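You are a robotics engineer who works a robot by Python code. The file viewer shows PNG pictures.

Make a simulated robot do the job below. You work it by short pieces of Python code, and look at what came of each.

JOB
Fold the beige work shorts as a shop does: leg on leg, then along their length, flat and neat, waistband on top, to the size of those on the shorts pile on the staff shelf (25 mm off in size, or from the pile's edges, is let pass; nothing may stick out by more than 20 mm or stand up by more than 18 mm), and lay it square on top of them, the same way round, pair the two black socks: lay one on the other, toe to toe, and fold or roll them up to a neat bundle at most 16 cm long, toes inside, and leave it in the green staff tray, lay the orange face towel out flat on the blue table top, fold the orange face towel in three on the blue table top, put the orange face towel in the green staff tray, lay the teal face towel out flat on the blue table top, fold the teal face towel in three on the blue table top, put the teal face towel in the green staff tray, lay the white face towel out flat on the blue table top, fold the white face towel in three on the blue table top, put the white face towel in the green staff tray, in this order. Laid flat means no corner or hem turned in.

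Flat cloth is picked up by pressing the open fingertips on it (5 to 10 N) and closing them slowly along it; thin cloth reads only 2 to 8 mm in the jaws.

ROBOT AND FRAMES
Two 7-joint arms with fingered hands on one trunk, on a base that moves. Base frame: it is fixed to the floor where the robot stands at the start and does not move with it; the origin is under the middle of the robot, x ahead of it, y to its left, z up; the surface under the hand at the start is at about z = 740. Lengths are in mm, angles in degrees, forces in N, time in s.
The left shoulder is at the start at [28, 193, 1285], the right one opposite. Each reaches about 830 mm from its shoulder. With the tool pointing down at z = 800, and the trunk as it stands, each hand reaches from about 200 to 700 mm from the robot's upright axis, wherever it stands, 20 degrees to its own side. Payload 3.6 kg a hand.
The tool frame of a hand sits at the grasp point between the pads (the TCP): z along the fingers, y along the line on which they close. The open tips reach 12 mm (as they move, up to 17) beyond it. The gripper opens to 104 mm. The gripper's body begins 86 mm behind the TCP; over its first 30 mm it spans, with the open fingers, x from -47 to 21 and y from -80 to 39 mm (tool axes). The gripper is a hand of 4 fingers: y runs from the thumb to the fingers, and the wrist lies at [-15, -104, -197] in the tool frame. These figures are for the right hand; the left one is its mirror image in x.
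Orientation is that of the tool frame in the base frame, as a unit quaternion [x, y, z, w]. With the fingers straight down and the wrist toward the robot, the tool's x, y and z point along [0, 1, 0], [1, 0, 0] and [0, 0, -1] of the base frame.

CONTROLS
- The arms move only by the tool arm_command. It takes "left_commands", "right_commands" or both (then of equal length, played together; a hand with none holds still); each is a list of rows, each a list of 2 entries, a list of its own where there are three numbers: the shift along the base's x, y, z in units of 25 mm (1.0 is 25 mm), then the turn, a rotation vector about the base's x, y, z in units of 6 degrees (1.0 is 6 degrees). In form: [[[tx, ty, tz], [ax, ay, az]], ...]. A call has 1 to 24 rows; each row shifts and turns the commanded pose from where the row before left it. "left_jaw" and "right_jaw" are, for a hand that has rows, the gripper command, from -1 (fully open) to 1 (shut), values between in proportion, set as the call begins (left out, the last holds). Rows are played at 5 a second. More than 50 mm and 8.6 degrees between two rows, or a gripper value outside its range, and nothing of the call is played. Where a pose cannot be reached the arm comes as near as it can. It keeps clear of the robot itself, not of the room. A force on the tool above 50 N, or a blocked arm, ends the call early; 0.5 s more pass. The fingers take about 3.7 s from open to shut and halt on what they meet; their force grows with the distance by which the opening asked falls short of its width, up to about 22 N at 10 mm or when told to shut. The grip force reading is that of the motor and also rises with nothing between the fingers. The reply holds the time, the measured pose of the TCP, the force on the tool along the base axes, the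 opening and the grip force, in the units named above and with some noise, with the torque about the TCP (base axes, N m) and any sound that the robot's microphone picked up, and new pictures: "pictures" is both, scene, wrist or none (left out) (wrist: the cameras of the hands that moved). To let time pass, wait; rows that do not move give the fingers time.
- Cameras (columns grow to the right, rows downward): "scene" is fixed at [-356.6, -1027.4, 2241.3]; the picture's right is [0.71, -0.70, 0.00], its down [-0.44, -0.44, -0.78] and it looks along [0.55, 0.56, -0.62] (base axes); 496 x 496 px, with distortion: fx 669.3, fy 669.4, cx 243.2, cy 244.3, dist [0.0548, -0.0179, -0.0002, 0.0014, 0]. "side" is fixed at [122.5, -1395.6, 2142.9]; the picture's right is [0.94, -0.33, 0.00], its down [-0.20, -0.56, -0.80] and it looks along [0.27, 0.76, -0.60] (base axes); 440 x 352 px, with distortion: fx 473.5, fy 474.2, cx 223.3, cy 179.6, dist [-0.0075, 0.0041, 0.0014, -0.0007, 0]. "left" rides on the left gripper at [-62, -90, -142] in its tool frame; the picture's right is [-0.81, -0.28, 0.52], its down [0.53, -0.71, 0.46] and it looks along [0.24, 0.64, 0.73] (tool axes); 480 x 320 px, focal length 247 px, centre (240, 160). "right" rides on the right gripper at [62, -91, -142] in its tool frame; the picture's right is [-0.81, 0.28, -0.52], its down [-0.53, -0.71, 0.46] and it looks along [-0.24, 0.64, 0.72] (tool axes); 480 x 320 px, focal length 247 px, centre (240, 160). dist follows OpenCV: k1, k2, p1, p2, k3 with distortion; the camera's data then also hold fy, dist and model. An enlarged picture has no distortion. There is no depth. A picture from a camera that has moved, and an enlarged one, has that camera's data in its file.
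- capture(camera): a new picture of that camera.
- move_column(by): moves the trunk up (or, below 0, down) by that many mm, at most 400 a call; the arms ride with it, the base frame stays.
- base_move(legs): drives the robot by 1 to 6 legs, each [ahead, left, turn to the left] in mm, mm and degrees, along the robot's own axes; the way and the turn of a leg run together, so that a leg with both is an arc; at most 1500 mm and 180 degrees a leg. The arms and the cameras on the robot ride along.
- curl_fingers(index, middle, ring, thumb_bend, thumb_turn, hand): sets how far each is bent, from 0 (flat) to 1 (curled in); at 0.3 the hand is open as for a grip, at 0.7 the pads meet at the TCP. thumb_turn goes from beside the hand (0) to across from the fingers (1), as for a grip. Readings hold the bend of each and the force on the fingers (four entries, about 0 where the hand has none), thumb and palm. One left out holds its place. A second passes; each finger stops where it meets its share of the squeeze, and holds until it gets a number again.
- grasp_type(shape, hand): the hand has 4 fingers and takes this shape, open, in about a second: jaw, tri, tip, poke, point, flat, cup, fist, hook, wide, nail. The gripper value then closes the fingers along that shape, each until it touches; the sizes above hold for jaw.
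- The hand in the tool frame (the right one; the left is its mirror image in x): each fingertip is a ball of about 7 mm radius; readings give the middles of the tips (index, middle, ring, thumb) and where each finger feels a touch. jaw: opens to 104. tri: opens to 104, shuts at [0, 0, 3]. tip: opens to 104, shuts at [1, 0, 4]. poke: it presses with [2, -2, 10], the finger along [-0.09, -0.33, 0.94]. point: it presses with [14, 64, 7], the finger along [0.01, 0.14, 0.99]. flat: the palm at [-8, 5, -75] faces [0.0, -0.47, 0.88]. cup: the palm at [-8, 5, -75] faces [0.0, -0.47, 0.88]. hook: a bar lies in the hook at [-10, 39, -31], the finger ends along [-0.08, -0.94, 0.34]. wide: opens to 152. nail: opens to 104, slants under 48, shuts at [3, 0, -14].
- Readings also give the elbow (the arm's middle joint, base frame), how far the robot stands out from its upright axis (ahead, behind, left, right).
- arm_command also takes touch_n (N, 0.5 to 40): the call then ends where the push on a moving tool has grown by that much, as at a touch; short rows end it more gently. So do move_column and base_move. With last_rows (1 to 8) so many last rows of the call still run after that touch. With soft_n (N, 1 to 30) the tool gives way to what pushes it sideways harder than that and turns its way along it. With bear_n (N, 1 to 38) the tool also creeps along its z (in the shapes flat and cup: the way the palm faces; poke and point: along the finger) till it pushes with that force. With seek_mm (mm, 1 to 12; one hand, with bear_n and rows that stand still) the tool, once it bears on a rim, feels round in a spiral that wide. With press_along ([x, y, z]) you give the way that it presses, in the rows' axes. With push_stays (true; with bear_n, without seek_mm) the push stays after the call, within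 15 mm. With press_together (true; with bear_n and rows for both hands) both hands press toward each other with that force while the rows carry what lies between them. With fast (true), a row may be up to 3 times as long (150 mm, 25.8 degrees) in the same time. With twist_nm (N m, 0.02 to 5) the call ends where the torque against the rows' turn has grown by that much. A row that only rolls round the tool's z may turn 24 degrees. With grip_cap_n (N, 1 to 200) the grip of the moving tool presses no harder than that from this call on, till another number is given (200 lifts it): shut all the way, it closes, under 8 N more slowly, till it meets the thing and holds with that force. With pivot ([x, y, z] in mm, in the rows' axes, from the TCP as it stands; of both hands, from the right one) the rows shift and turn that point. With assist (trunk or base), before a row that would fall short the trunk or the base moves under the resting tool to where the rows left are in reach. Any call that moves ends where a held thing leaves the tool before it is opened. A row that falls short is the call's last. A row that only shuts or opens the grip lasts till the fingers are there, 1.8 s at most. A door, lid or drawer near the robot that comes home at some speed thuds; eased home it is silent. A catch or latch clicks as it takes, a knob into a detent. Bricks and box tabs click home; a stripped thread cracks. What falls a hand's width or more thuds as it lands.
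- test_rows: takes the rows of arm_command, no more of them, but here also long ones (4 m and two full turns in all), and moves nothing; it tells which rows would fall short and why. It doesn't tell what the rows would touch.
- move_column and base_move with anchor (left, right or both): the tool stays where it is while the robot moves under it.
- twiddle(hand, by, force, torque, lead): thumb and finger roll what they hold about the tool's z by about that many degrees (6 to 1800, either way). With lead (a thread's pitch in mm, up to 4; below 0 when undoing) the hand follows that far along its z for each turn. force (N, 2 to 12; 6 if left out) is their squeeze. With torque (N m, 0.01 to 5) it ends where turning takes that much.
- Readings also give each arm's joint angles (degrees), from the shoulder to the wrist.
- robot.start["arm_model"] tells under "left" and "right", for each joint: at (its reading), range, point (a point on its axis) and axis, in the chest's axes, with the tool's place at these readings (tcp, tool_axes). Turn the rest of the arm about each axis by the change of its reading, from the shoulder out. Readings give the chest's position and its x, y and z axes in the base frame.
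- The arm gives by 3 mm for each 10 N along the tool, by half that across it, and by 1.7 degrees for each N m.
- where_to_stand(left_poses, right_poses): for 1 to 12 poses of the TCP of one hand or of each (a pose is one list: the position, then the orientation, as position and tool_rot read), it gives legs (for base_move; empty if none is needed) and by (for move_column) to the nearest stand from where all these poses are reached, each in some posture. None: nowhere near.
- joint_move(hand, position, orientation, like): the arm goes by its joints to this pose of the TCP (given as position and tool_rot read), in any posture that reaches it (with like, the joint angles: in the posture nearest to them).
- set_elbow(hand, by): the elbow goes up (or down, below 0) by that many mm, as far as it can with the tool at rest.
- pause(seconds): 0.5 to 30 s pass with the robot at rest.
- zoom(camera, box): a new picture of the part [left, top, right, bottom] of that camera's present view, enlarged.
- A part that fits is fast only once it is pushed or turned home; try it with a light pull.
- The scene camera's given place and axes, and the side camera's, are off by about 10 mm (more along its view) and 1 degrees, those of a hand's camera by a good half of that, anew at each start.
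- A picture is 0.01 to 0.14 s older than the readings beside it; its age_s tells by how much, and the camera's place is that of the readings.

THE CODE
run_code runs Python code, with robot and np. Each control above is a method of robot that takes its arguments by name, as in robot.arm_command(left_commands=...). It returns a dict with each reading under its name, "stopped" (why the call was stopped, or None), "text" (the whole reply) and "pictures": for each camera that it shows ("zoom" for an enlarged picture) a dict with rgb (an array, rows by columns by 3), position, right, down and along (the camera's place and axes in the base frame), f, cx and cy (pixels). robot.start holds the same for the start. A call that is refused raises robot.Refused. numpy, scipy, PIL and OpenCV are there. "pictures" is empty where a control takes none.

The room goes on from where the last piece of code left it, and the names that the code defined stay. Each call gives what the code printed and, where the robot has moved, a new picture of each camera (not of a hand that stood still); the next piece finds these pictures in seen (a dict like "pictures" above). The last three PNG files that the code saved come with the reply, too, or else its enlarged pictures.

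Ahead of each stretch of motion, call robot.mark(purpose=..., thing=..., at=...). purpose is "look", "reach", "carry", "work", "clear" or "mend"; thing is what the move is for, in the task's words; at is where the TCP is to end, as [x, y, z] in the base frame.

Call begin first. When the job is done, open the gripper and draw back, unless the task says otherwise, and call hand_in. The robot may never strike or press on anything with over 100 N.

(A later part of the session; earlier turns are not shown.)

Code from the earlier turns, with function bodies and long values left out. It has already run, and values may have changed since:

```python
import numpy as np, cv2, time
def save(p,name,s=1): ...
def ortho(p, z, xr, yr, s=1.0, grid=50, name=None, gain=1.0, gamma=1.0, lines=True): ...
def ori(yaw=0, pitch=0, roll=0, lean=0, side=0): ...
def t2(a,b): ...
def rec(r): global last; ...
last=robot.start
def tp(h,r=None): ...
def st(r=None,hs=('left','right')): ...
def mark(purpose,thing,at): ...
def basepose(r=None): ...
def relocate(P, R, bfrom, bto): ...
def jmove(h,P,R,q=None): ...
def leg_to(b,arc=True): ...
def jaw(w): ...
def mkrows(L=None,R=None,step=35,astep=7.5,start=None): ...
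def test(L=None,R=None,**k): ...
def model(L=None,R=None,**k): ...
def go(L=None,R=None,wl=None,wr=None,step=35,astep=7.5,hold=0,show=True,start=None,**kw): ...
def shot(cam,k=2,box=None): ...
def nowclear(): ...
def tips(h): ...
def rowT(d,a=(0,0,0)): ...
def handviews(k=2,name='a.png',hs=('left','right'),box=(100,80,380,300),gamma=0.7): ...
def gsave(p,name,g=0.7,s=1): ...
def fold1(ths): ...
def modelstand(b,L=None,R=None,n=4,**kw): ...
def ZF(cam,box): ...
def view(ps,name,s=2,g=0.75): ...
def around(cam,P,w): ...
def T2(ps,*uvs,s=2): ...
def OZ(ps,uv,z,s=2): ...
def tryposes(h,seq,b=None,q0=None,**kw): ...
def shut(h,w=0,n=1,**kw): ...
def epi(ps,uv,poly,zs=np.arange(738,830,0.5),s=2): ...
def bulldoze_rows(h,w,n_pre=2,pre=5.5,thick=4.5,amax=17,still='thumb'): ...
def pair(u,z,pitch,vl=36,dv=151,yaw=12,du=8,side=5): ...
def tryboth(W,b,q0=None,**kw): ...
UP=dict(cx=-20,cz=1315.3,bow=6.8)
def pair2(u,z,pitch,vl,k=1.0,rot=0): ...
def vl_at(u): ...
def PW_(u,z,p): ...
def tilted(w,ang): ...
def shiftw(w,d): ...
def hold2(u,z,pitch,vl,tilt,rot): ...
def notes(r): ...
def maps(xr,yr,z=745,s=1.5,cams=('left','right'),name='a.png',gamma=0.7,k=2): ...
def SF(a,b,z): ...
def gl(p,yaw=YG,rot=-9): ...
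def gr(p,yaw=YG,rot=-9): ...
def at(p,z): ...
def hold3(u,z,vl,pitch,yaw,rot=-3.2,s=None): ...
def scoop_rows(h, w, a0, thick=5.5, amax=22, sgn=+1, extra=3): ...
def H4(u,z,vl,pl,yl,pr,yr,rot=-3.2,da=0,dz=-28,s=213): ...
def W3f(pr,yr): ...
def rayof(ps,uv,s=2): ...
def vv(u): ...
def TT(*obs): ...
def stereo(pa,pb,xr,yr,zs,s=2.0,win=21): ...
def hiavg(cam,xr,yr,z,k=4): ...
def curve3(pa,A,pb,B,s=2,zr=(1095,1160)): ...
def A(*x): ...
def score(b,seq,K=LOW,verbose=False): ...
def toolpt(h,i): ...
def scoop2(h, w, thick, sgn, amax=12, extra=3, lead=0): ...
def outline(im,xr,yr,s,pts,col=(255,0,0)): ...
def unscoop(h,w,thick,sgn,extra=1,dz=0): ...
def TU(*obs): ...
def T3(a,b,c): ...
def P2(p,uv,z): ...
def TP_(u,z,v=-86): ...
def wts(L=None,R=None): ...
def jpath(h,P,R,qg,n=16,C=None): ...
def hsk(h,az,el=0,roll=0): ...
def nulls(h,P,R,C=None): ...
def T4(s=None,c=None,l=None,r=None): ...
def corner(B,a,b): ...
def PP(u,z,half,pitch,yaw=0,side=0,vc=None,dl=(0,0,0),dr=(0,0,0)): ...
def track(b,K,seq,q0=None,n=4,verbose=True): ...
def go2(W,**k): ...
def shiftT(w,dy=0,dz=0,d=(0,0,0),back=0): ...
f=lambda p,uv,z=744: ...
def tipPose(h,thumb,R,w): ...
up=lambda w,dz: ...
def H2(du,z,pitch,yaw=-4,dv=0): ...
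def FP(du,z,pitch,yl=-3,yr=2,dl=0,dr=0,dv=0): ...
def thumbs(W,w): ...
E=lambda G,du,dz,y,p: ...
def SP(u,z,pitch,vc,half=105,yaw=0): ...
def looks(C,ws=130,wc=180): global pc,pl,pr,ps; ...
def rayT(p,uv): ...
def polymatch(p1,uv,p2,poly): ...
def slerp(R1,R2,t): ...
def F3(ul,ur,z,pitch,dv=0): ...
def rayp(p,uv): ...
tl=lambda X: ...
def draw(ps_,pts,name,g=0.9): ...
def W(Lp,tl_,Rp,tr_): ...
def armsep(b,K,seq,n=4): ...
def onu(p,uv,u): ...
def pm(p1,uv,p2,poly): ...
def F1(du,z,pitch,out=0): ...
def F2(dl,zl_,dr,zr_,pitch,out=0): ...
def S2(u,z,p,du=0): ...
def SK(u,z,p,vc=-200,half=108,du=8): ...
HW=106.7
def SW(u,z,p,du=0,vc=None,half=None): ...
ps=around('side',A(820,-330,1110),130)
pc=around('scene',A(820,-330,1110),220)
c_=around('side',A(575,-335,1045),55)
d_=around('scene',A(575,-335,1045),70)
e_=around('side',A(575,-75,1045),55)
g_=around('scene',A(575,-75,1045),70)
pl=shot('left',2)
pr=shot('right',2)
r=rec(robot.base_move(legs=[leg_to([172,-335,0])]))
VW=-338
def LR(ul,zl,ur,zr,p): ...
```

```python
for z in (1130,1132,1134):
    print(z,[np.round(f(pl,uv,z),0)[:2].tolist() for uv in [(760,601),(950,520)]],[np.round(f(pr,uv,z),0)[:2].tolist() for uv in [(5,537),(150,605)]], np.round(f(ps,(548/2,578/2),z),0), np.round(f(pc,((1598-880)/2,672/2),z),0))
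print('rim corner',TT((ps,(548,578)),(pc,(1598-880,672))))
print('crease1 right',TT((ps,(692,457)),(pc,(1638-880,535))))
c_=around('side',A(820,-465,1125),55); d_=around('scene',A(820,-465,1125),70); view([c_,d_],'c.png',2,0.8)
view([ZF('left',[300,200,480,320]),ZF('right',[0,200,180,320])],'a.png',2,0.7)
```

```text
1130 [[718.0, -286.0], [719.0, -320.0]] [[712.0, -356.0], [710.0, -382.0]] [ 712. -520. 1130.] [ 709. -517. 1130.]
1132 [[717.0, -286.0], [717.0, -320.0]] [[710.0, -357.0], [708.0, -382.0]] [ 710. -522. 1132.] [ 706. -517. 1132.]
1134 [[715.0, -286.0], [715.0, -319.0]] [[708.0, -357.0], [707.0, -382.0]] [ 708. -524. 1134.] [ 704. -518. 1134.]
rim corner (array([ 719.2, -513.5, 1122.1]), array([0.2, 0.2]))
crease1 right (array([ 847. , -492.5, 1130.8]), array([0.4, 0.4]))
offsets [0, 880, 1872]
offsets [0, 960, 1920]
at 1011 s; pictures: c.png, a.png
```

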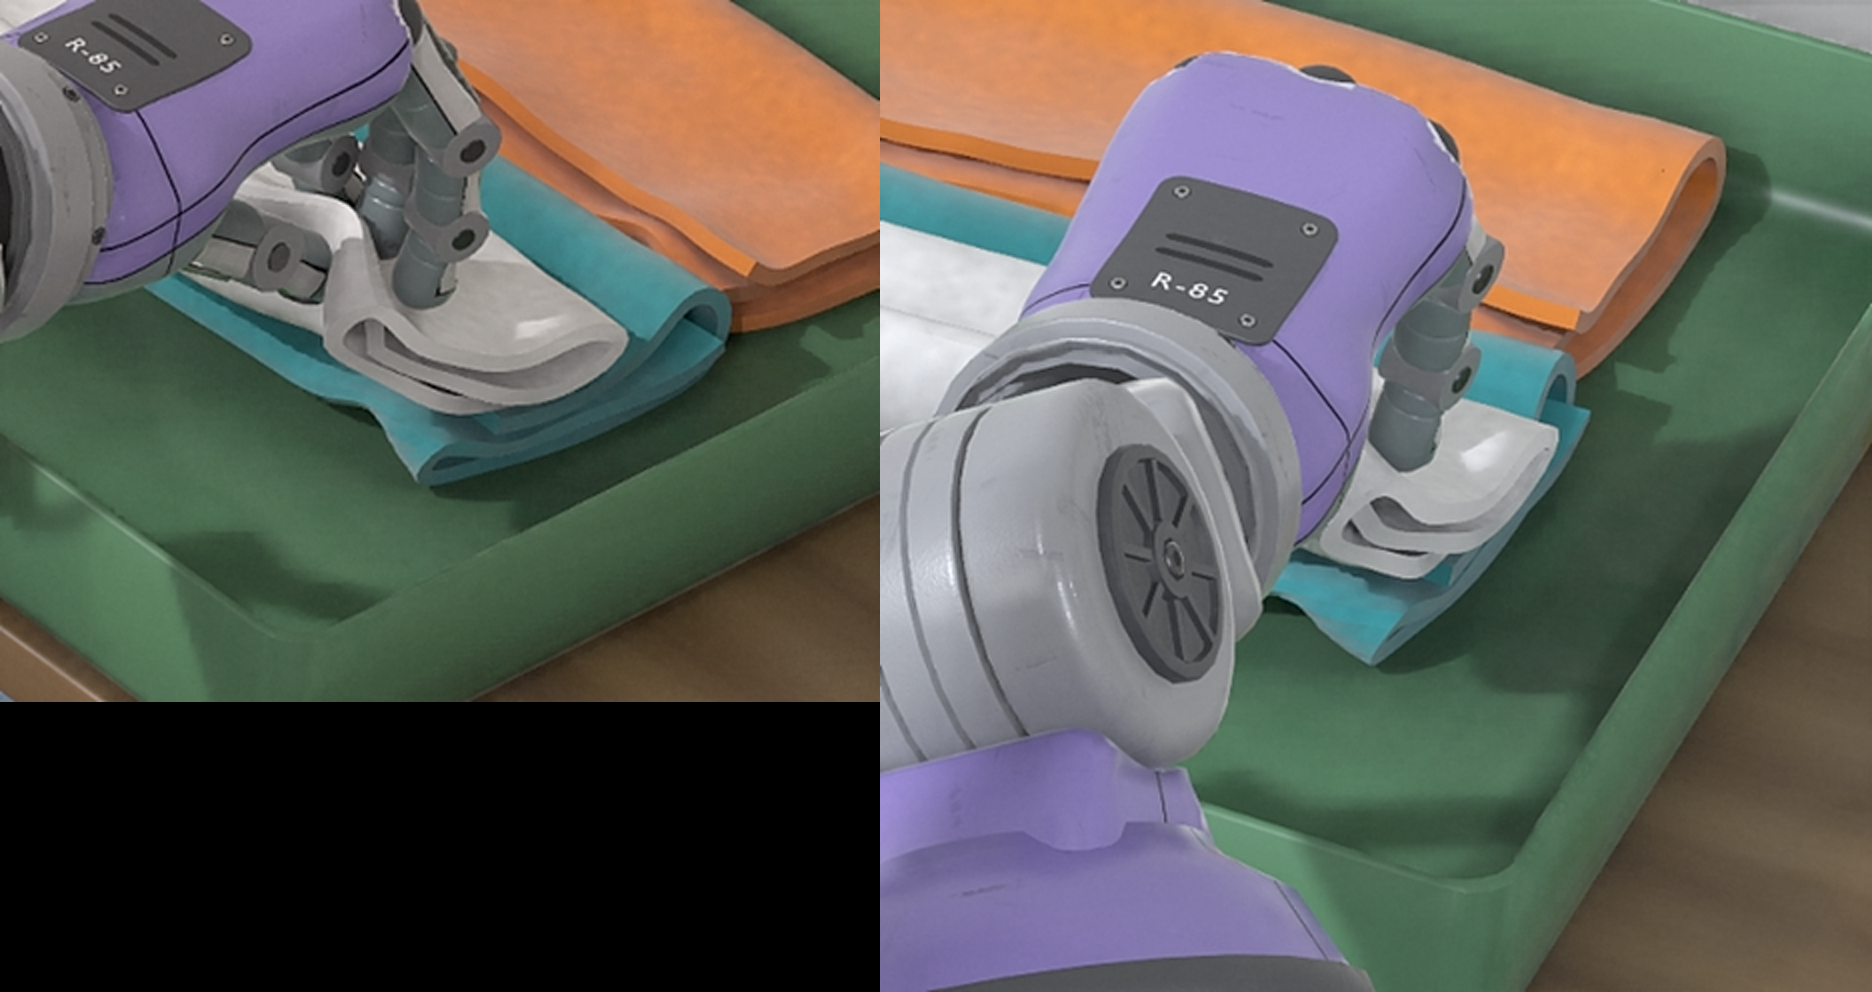

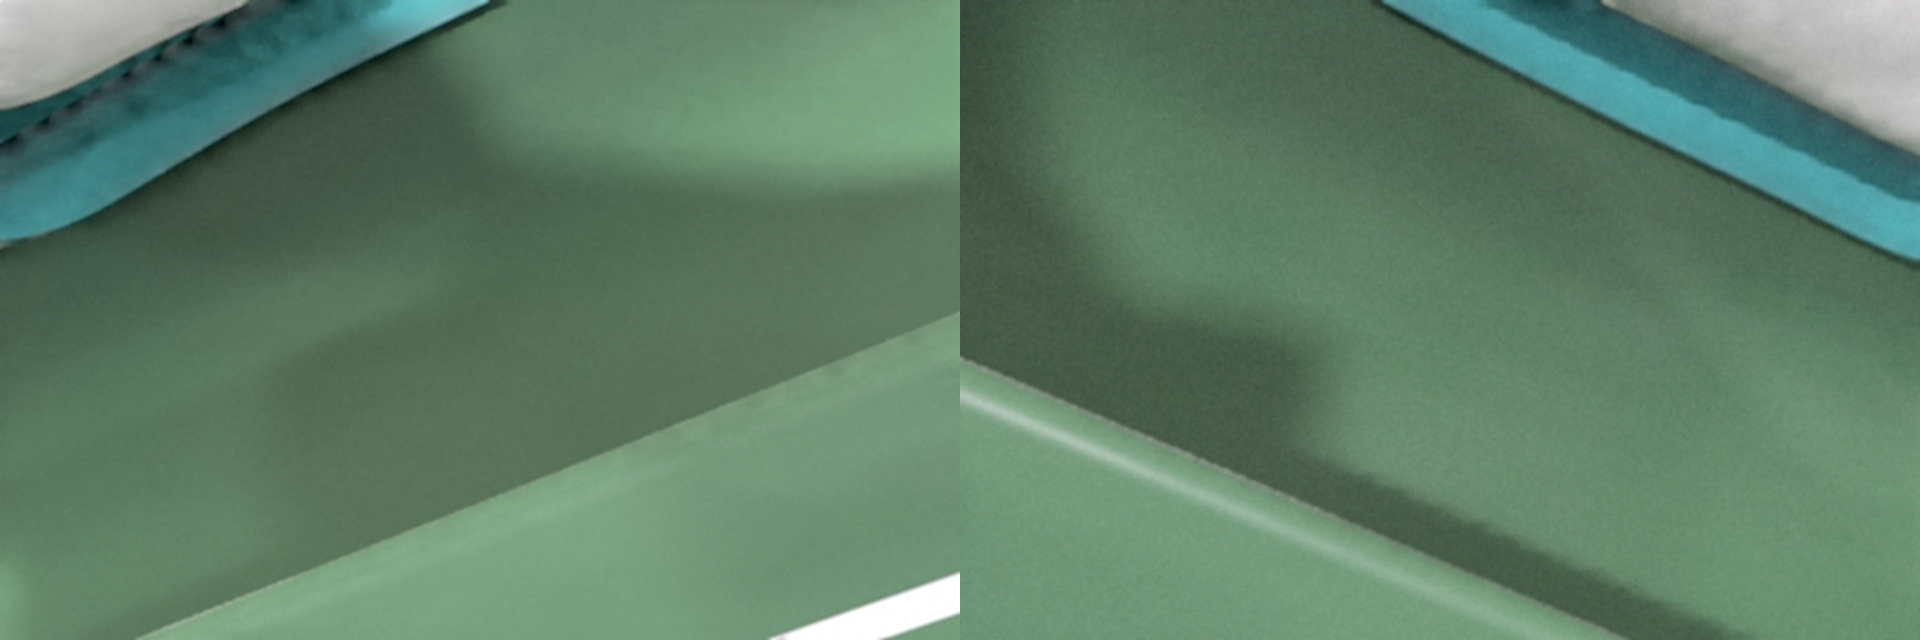

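```python
go2([LR(768,1143,771,1145,27),LR(750,1126,754,1126,13)],step=7,astep=4,hold=1,touch_n=5)
looks(A(790,-338,1120),130,220)
c_=around('side',A(780,-465,1115),55); d_=around('scene',A(780,-230,1115),70); view([c_,d_],'c.png',2,0.8)
```

```text
t 1014.1 stopped None | base [ 172.8 -331.5] 0.3 chest [ 154.9 -333.4 1315.2] bow 6.9 [-536.0, 0.0]
  left [ 750.7 -231.6 1126.1] y [0.97, 0.0, 0.23] z [0.23, -0.0, -0.97] F [ 0.7 -0.1  0. ] w 0.0 gf 22.4 ff [0.0, 0.0, 0.0, 0.0, 0.1, 0.0] 
     el [ 413.7  -86.7 1119. ] q [53.2, 12.1, -26.9, 98.2, 9.3, -89.1, 27.8]
  right [ 753.7 -445.  1126. ] y [0.97, 0.0, 0.23] z [0.23, 0.0, -0.97] F [1.2 0.5 0.3] w 0.0 gf 22.2 ff [0.0, 0.0, 0.0, 0.0, 0.1, 0.0] 
     el [ 413.5 -583.4 1118. ] q [52.6, 13.2, -25.2, 98.3, 9.8, -88.7, 26.3]
offsets [0, 880, 1872]
offsets [0, 960, 1920]
offsets [0, 880, 1872]
at 1014 s; pictures: scene, right, left, side, b.png, a.png, c.png
```

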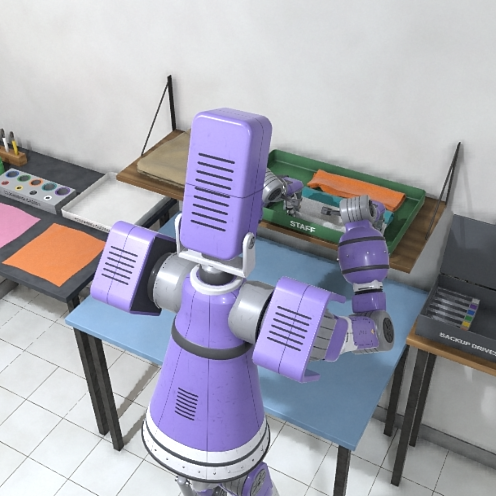

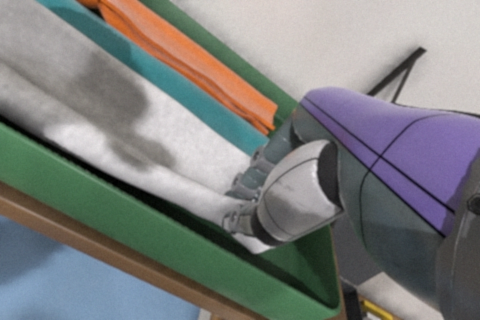

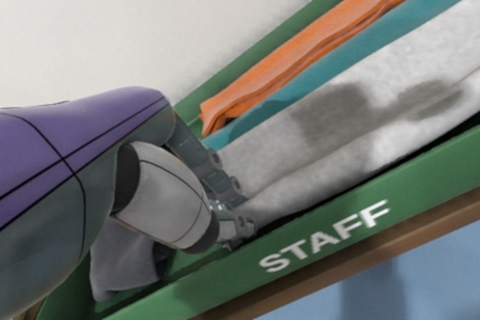

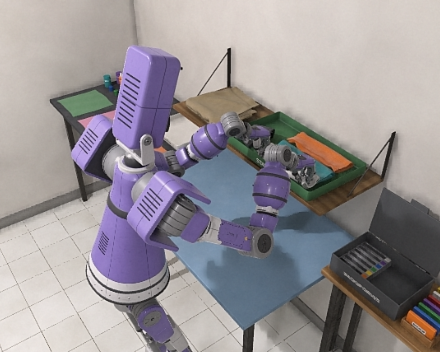

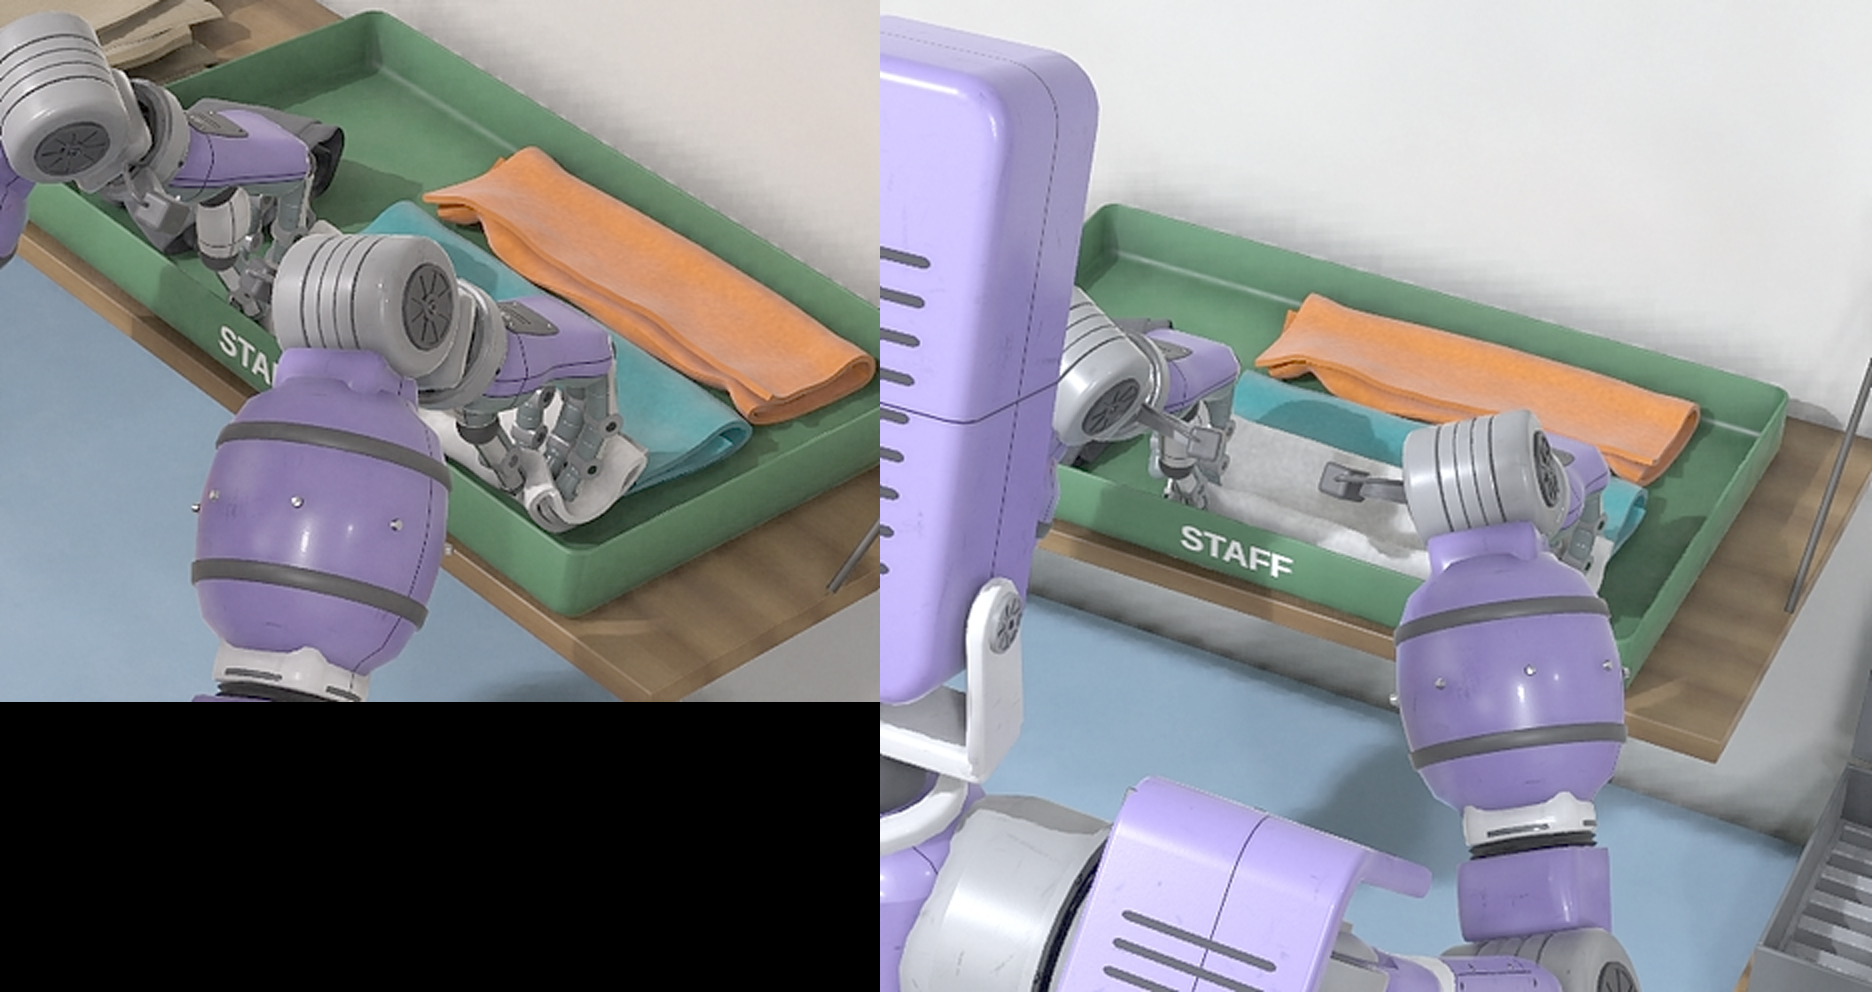

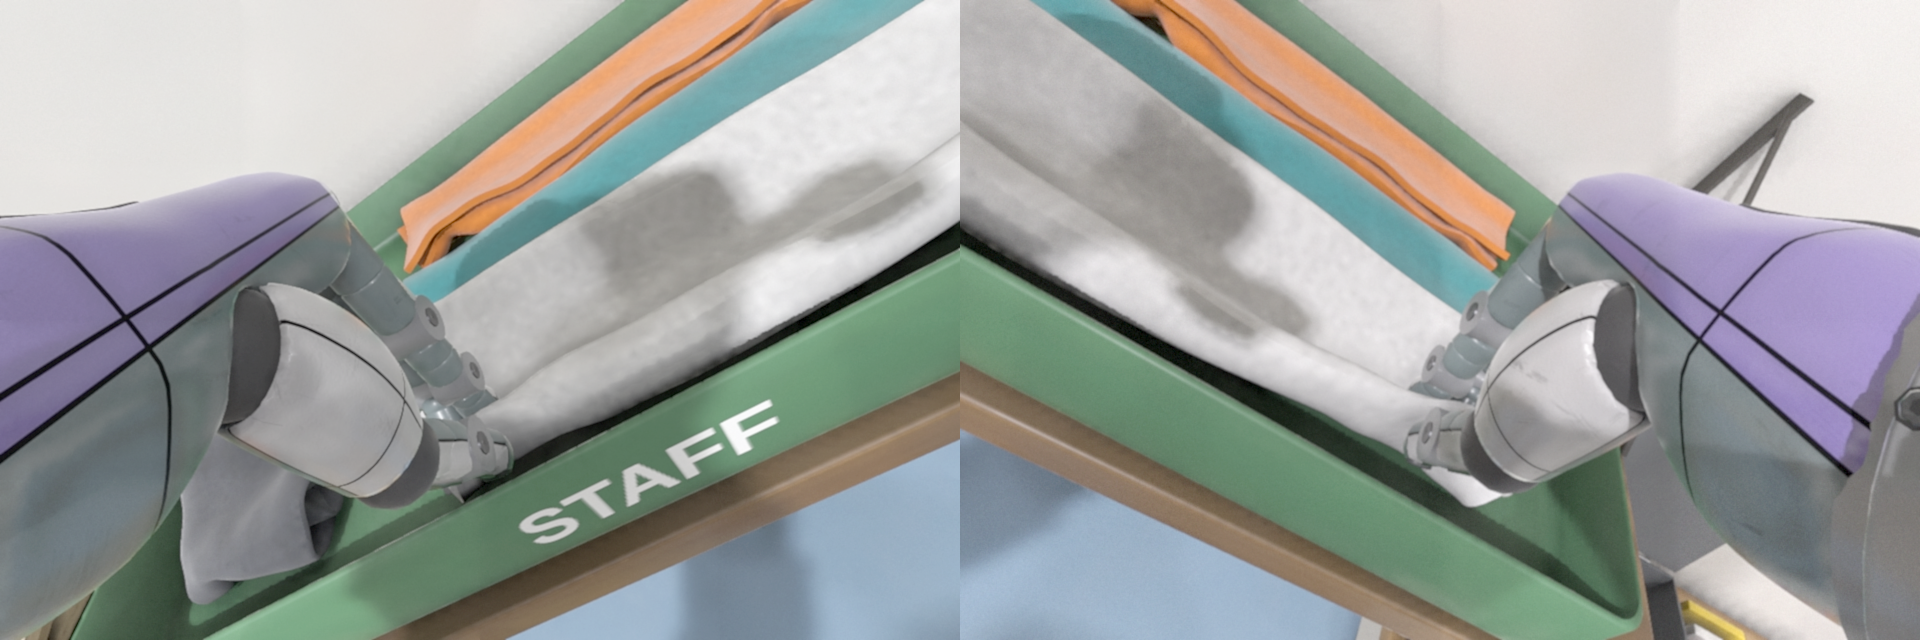

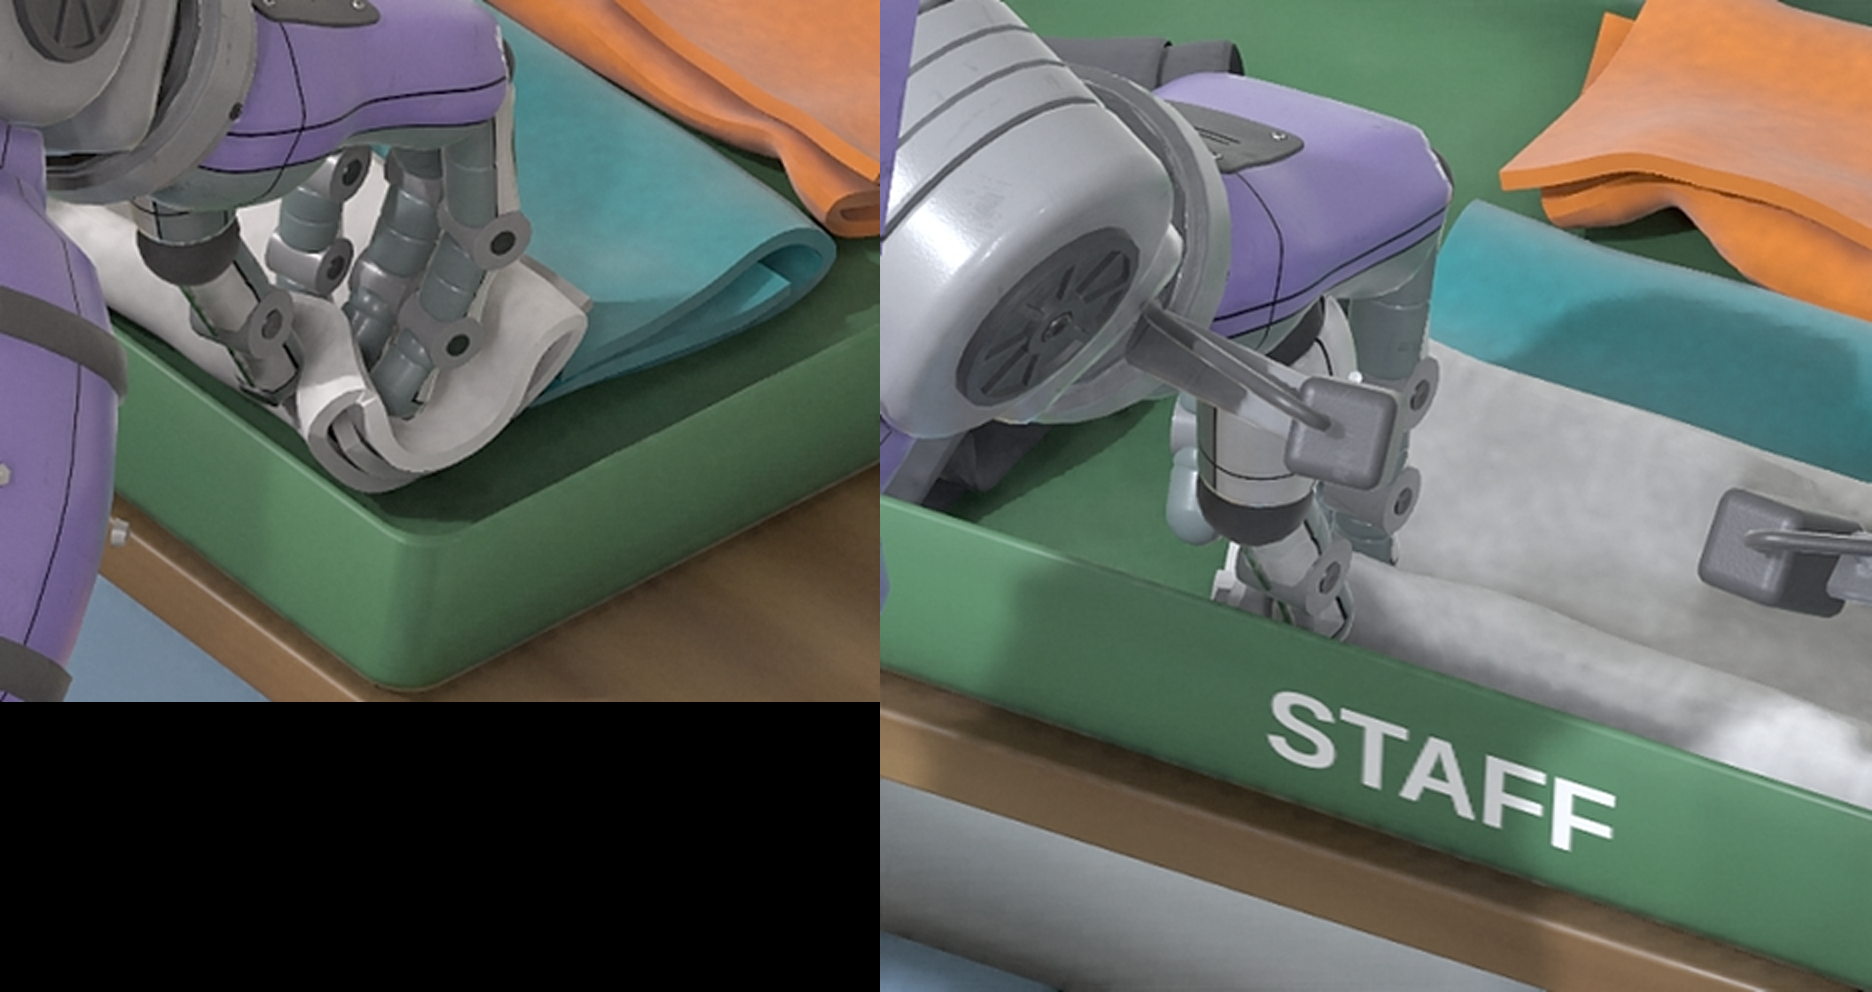

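```python
for z in (1112,1118):
    print(z,'far L',[np.round(f(pl,uv,z),0)[:2].tolist() for uv in [(440,302),(600,198),(760,96),(915,3)]],'far R',[np.round(f(pr,uv,z),0)[:2].tolist() for uv in [(30,0),(190,122),(340,235),(490,316)]],'side',np.round(f(c_,(588/2,322/2),z),0))
for z in (1124,1128,1132):
    print(z,'rim L',[np.round(f(pl,uv,z),0)[:2].tolist() for uv in [(210,637),(520,475),(955,250)]],'rim R',[np.round(f(pr,uv,z),0)[:2].tolist() for uv in [(3,250),(300,432),(620,620)]],'side',np.round(f(c_,(250/2,435/2),z),0))
o1=ortho(pl,1112,(680,940),(-520,-160),2.5,20); o2=ortho(pr,1112,(680,940),(-520,-160),2.5,20)
save(np.vstack([o1,o2]),'a.png')
```

```text
1112 far L [[858.0, -217.0], [855.0, -315.0], [851.0, -395.0], [844.0, -457.0]] far R [[825.0, -223.0], [817.0, -292.0], [809.0, -364.0], [821.0, -442.0]] side [ 817. -472. 1112.]
1118 far L [[848.0, -220.0], [845.0, -314.0], [841.0, -391.0], [835.0, -450.0]] far R [[816.0, -230.0], [808.0, -296.0], [801.0, -365.0], [813.0, -439.0]] side [ 810. -477. 1118.]
1124 rim L [[728.0, -104.0], [725.0, -243.0], [723.0, -367.0]] rim R [[714.0, -311.0], [709.0, -390.0], [705.0, -504.0]] side [ 714. -467. 1124.]
1128 rim L [[724.0, -110.0], [722.0, -244.0], [720.0, -365.0]] rim R [[712.0, -313.0], [707.0, -390.0], [702.0, -500.0]] side [ 710. -471. 1128.]
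1132 rim L [[721.0, -116.0], [719.0, -246.0], [717.0, -362.0]] rim R [[709.0, -316.0], [704.0, -390.0], [700.0, -495.0]] side [ 706. -474. 1132.]
at 1014 s; pictures: a.png
```

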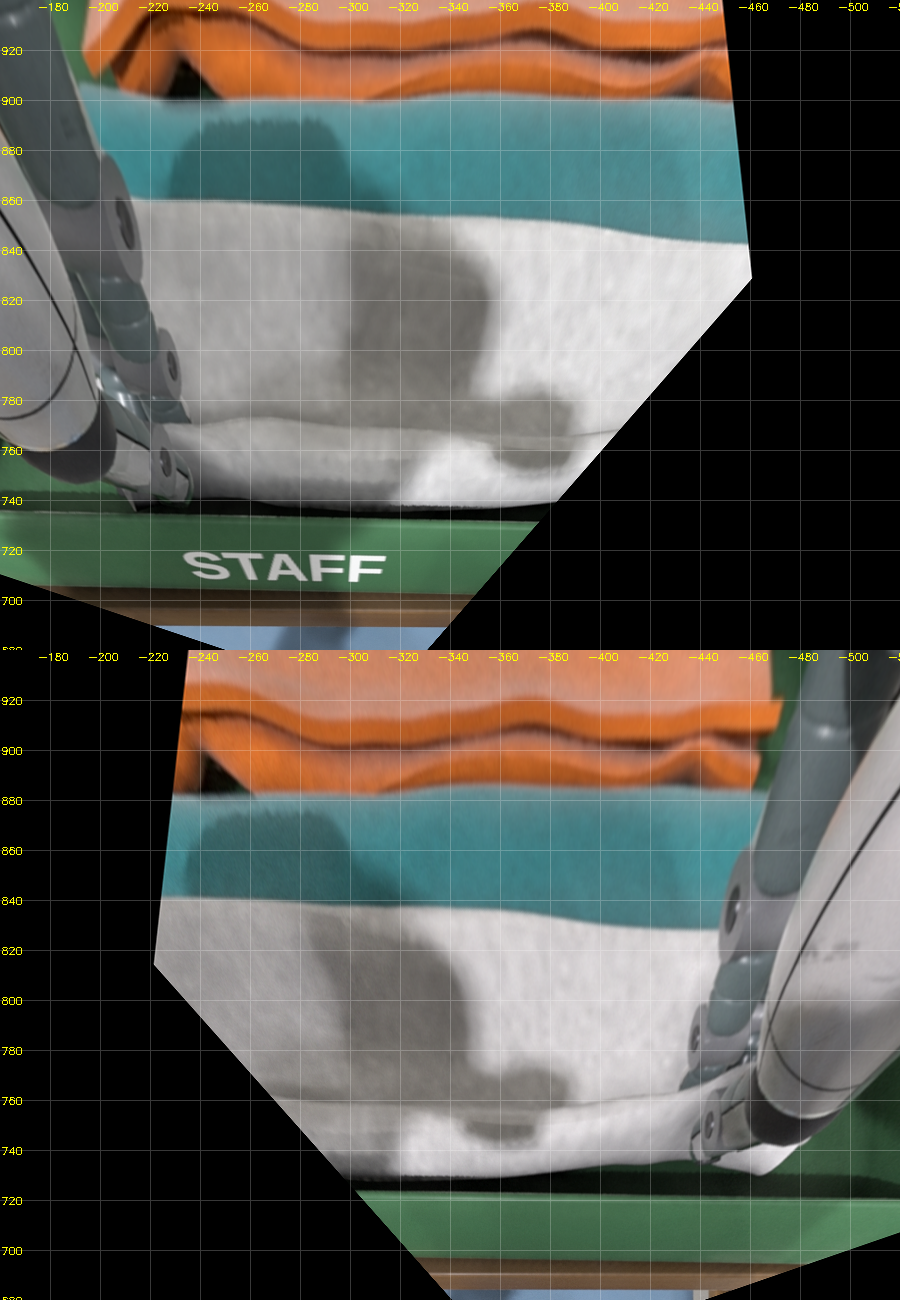

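```python
mark('clear','white face towel',A(745,-338,1160))
w0=(tp('left'),tp('right'))
w1=shiftT(w0,dy=9,d=(0,0,1))
go2([w1],wl=24,wr=24,step=3,hold=1,show=False,touch_n=5)
w2=shiftT(w1,d=(-6,0,16)); w3=shiftT(w1,d=(-18,0,34))
go2([w2,w3],step=7,hold=2,touch_n=5)
looks(A(790,-338,1120),130,220)
c_=around('side',A(780,-465,1115),55); d_=around('scene',A(780,-230,1115),70); view([c_,d_],'c.png',2,0.8)
```

```text
t 1017.5 stopped None | base [ 172.8 -331.5] 0.3 chest [ 154.9 -333.4 1315.1] bow 6.9 [-536.0, 0.0]
  left [ 741.4 -231.4 1162.8] y [0.97, 0.0, 0.23] z [0.23, -0.0, -0.97] F [ 0.1  0.1 -0.4] w 25.6 gf 0.1 ff [0.0, 0.0, 0.0, 0.0, 0.1, 0.0] 
     el [ 425.5  -89.3 1134. ] q [56.6, 11.7, -25.8, 100.7, 10.6, -95.1, 27.2]
  right [ 744.3 -445.1 1162.5] y [0.97, 0.0, 0.23] z [0.23, 0.0, -0.97] F [0.9 0.5 0.4] w 24.5 gf 0.1 ff [0.0, 0.0, 0.0, 0.1, 0.1, 0.1] 
     el [ 425.5 -581.8 1132. ] q [56.1, 12.7, -24.2, 100.9, 11.1, -94.7, 25.9]
offsets [0, 880, 1872]
offsets [0, 960, 1920]
offsets [0, 880, 1872]
at 1018 s; pictures: scene, right, left, side, b.png, a.png, c.png
```

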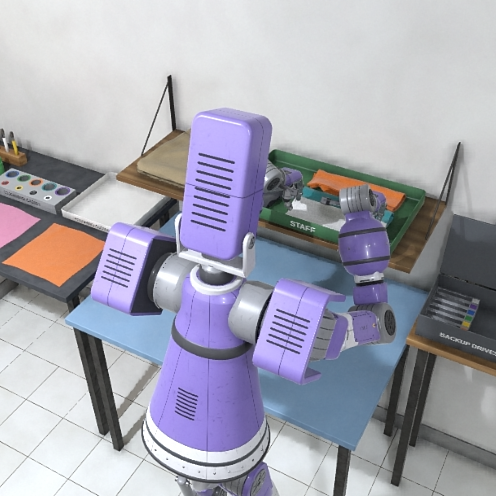

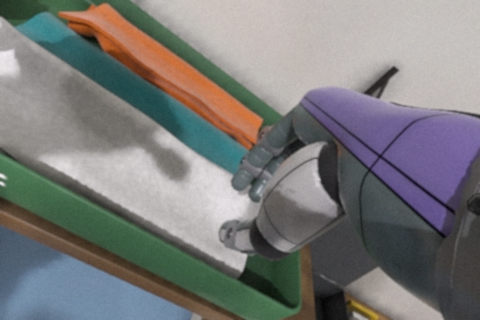

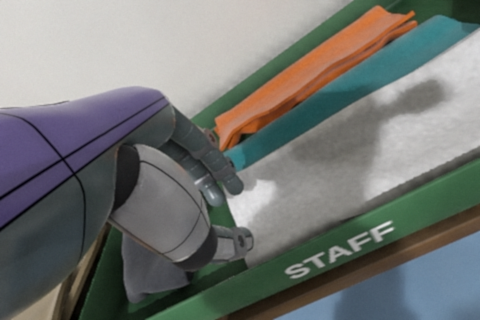

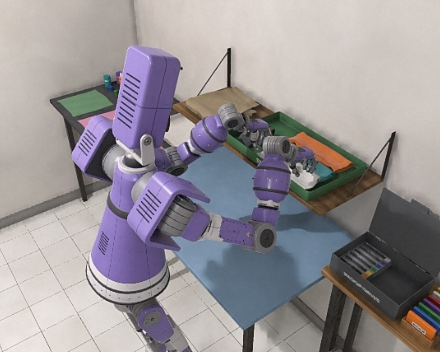

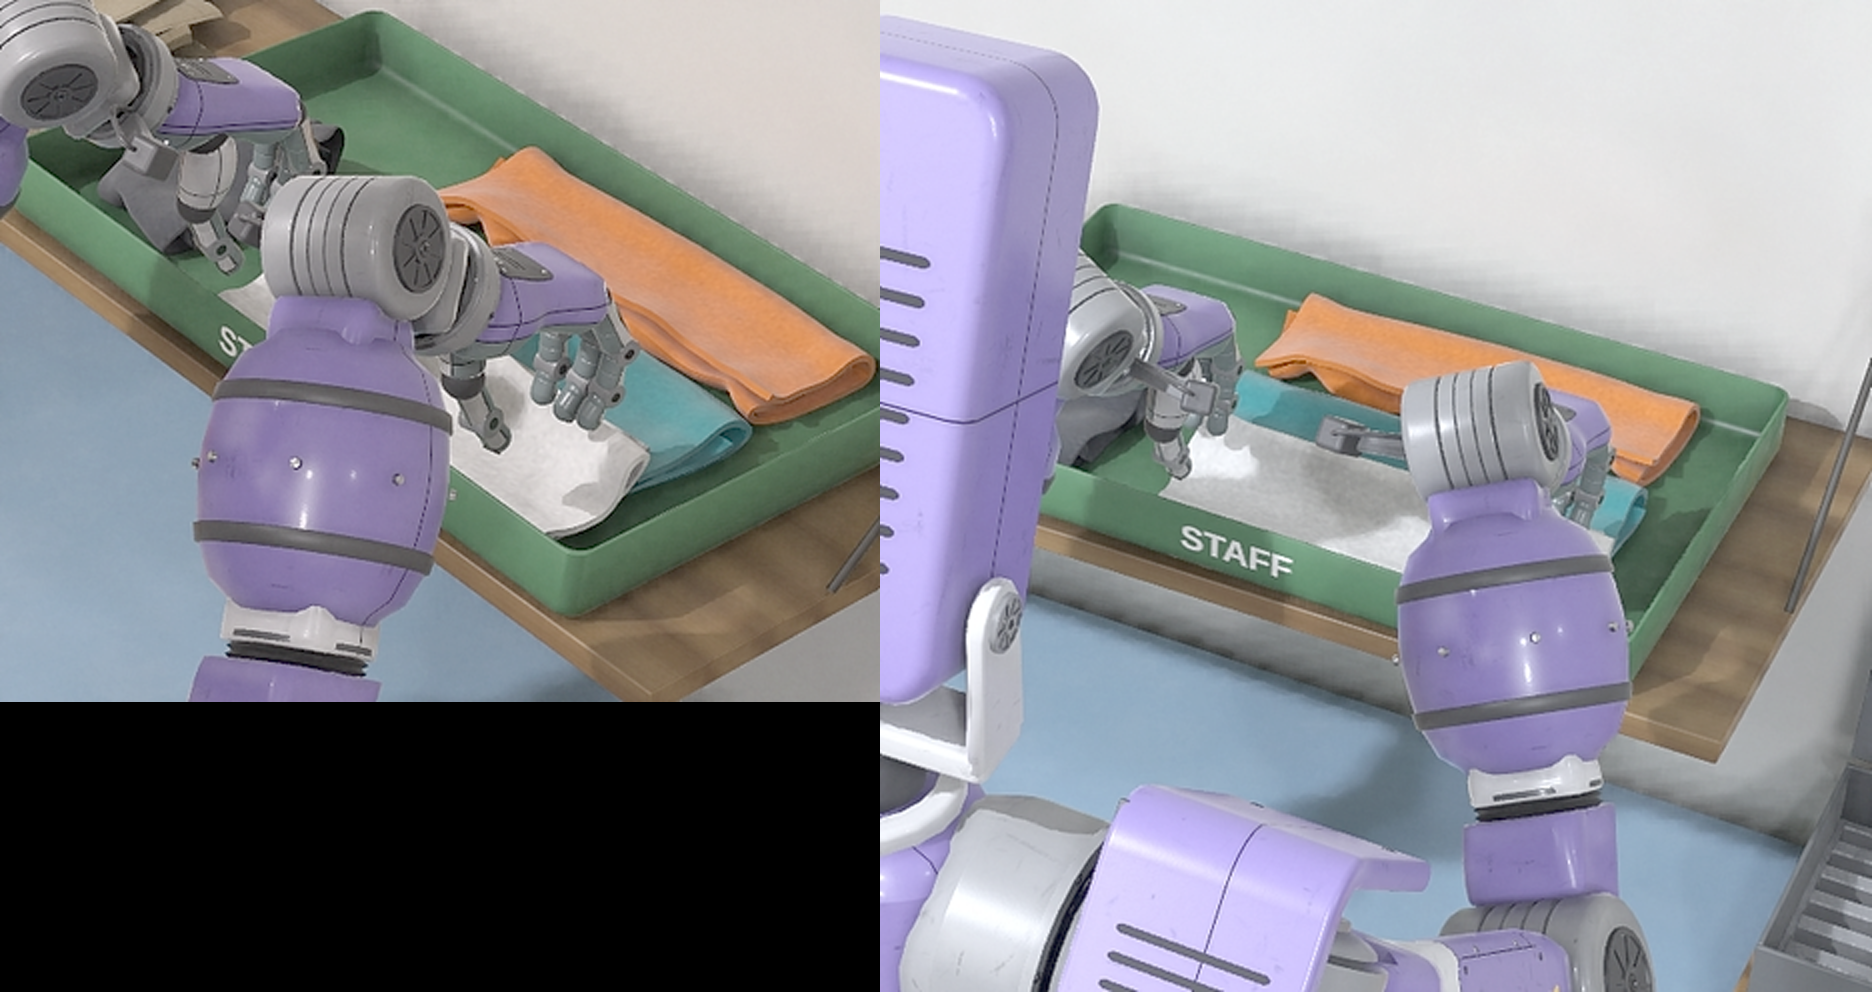

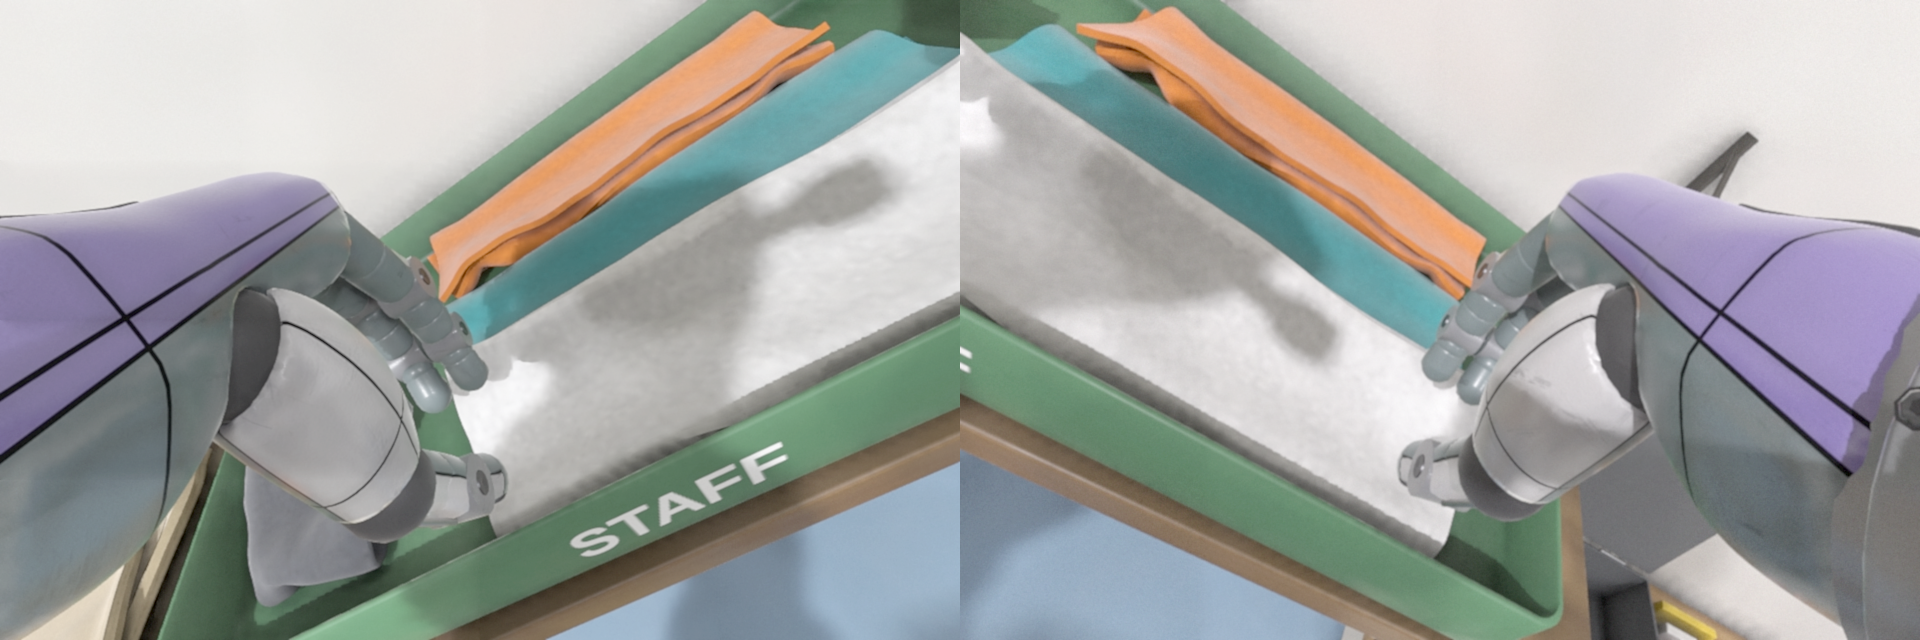

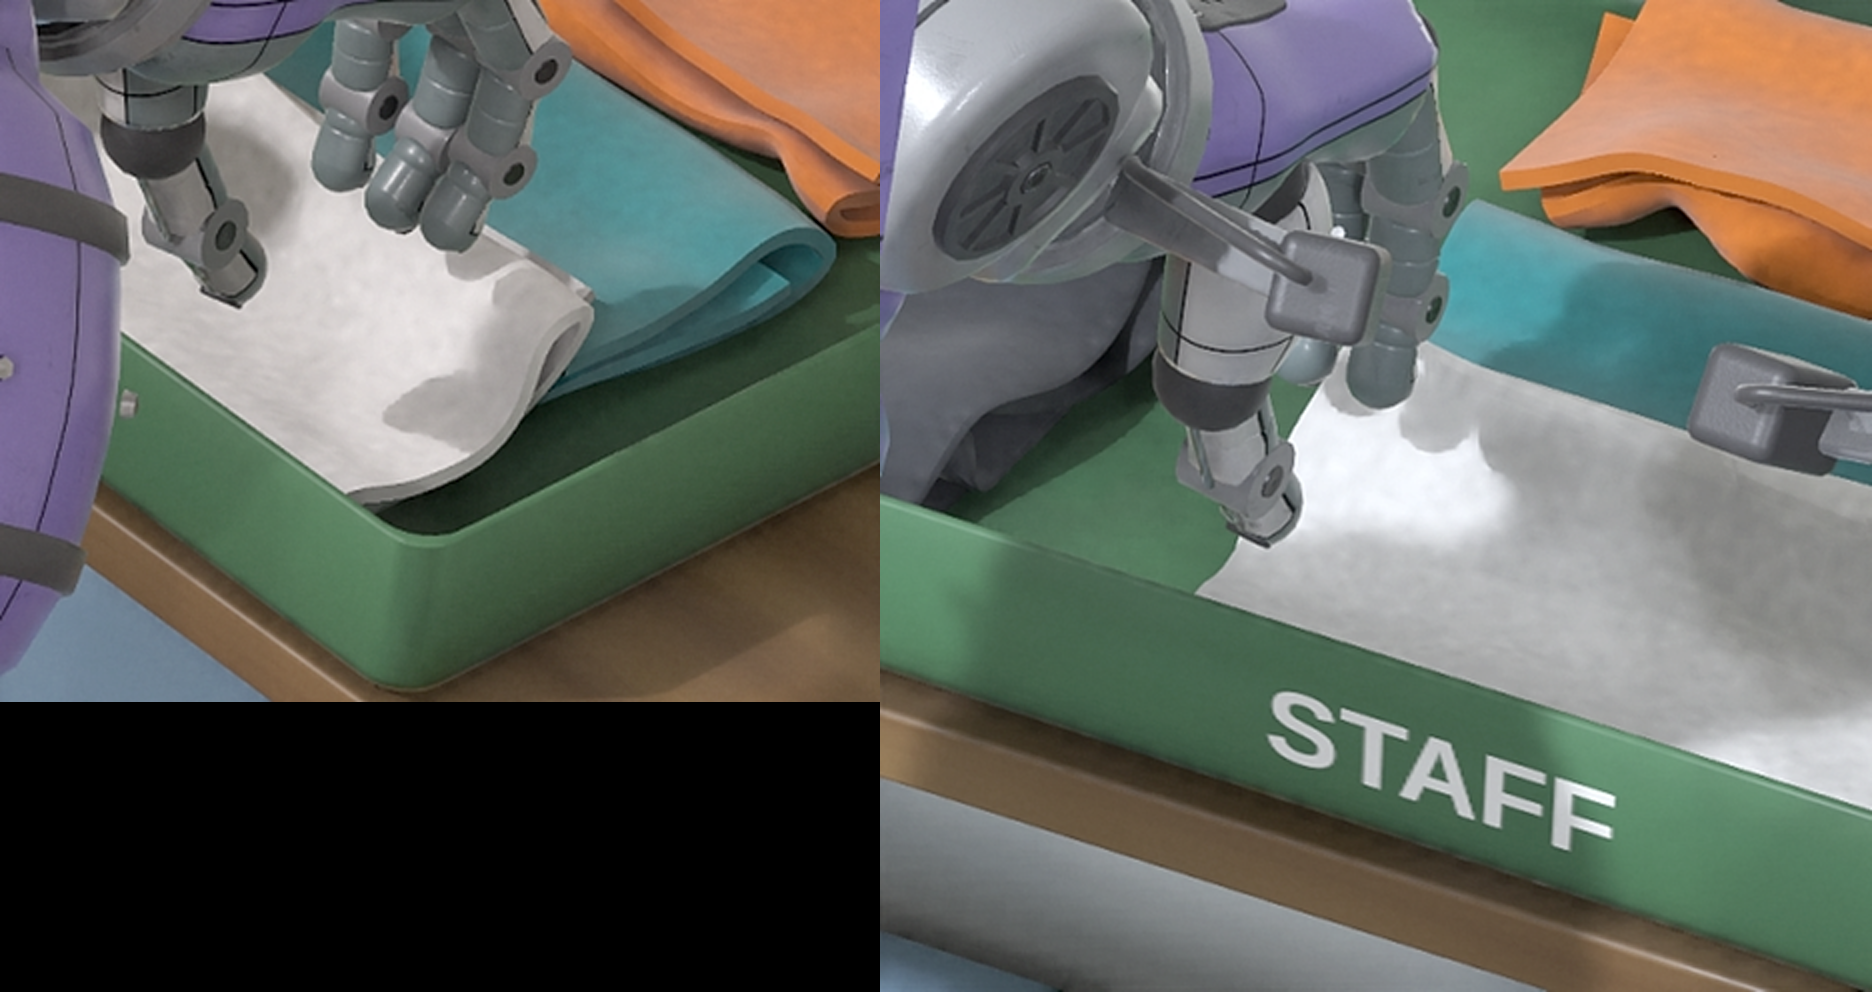

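```python
seq=[SW(725,1190,24,half=115),SW(665,1195,40,half=135)]
print(score([173,-331,0],seq,UP))
mark('clear','white face towel',A(515,-338,1195))
go2(seq,wl=104,wr=104,step=14,astep=4,show=False)
r=rec(robot.base_move(legs=[[-150,0,0]])); print(notes(r)); st()
r=rec(robot.pause(seconds=1.5))
ps=around('side',A(850,-290,1110),135); pc=around('scene',A(850,-290,1110),230)
view([ps,pc],'b.png',2,0.8)
ps2=around('side',A(860,170,1120),100); pc2=around('scene',A(860,170,1120),150)
view([ps2,pc2],'c.png',2,0.8)
```

```text
{'e': 0, 'env': 112, 'body': 139, 'jm': 10, 'arms': 54}
[]
t 1022.0 stopped None | base [  15.9 -335.6] 0.2 chest [   2.8 -333.9 1314.8] bow 7.0 [-535.0, 1.0]
  left [ 512.4 -204.4 1195.2] y [0.76, -0.0, 0.65] z [0.65, -0.0, -0.76] F [0.9 0.7 0.3] w 97.8 gf 0.1 ff [0.0, 0.0, 0.0, 0.0, 0.0, 0.0] 
     el [ 182.7  -31.8 1067. ] q [35.2, 22.6, -24.8, 134.0, -5.0, -81.1, 33.5]
  right [ 511.9 -474.  1194.9] y [0.77, -0.0, 0.64] z [0.64, 0.0, -0.77] F [1.5 1.4 1. ] w 95.8 gf 0.1 ff [0.0, 0.0, 0.0, 0.0, 0.1, 0.0] 
     el [ 180.  -642.7 1068. ] q [34.4, 23.9, -22.5, 134.6, -2.7, -81.1, 32.8]
offsets [0, 880, 1872]
offsets [0, 880, 1872]
at 1031 s; pictures: scene, right, left, side, b.png, c.png
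```

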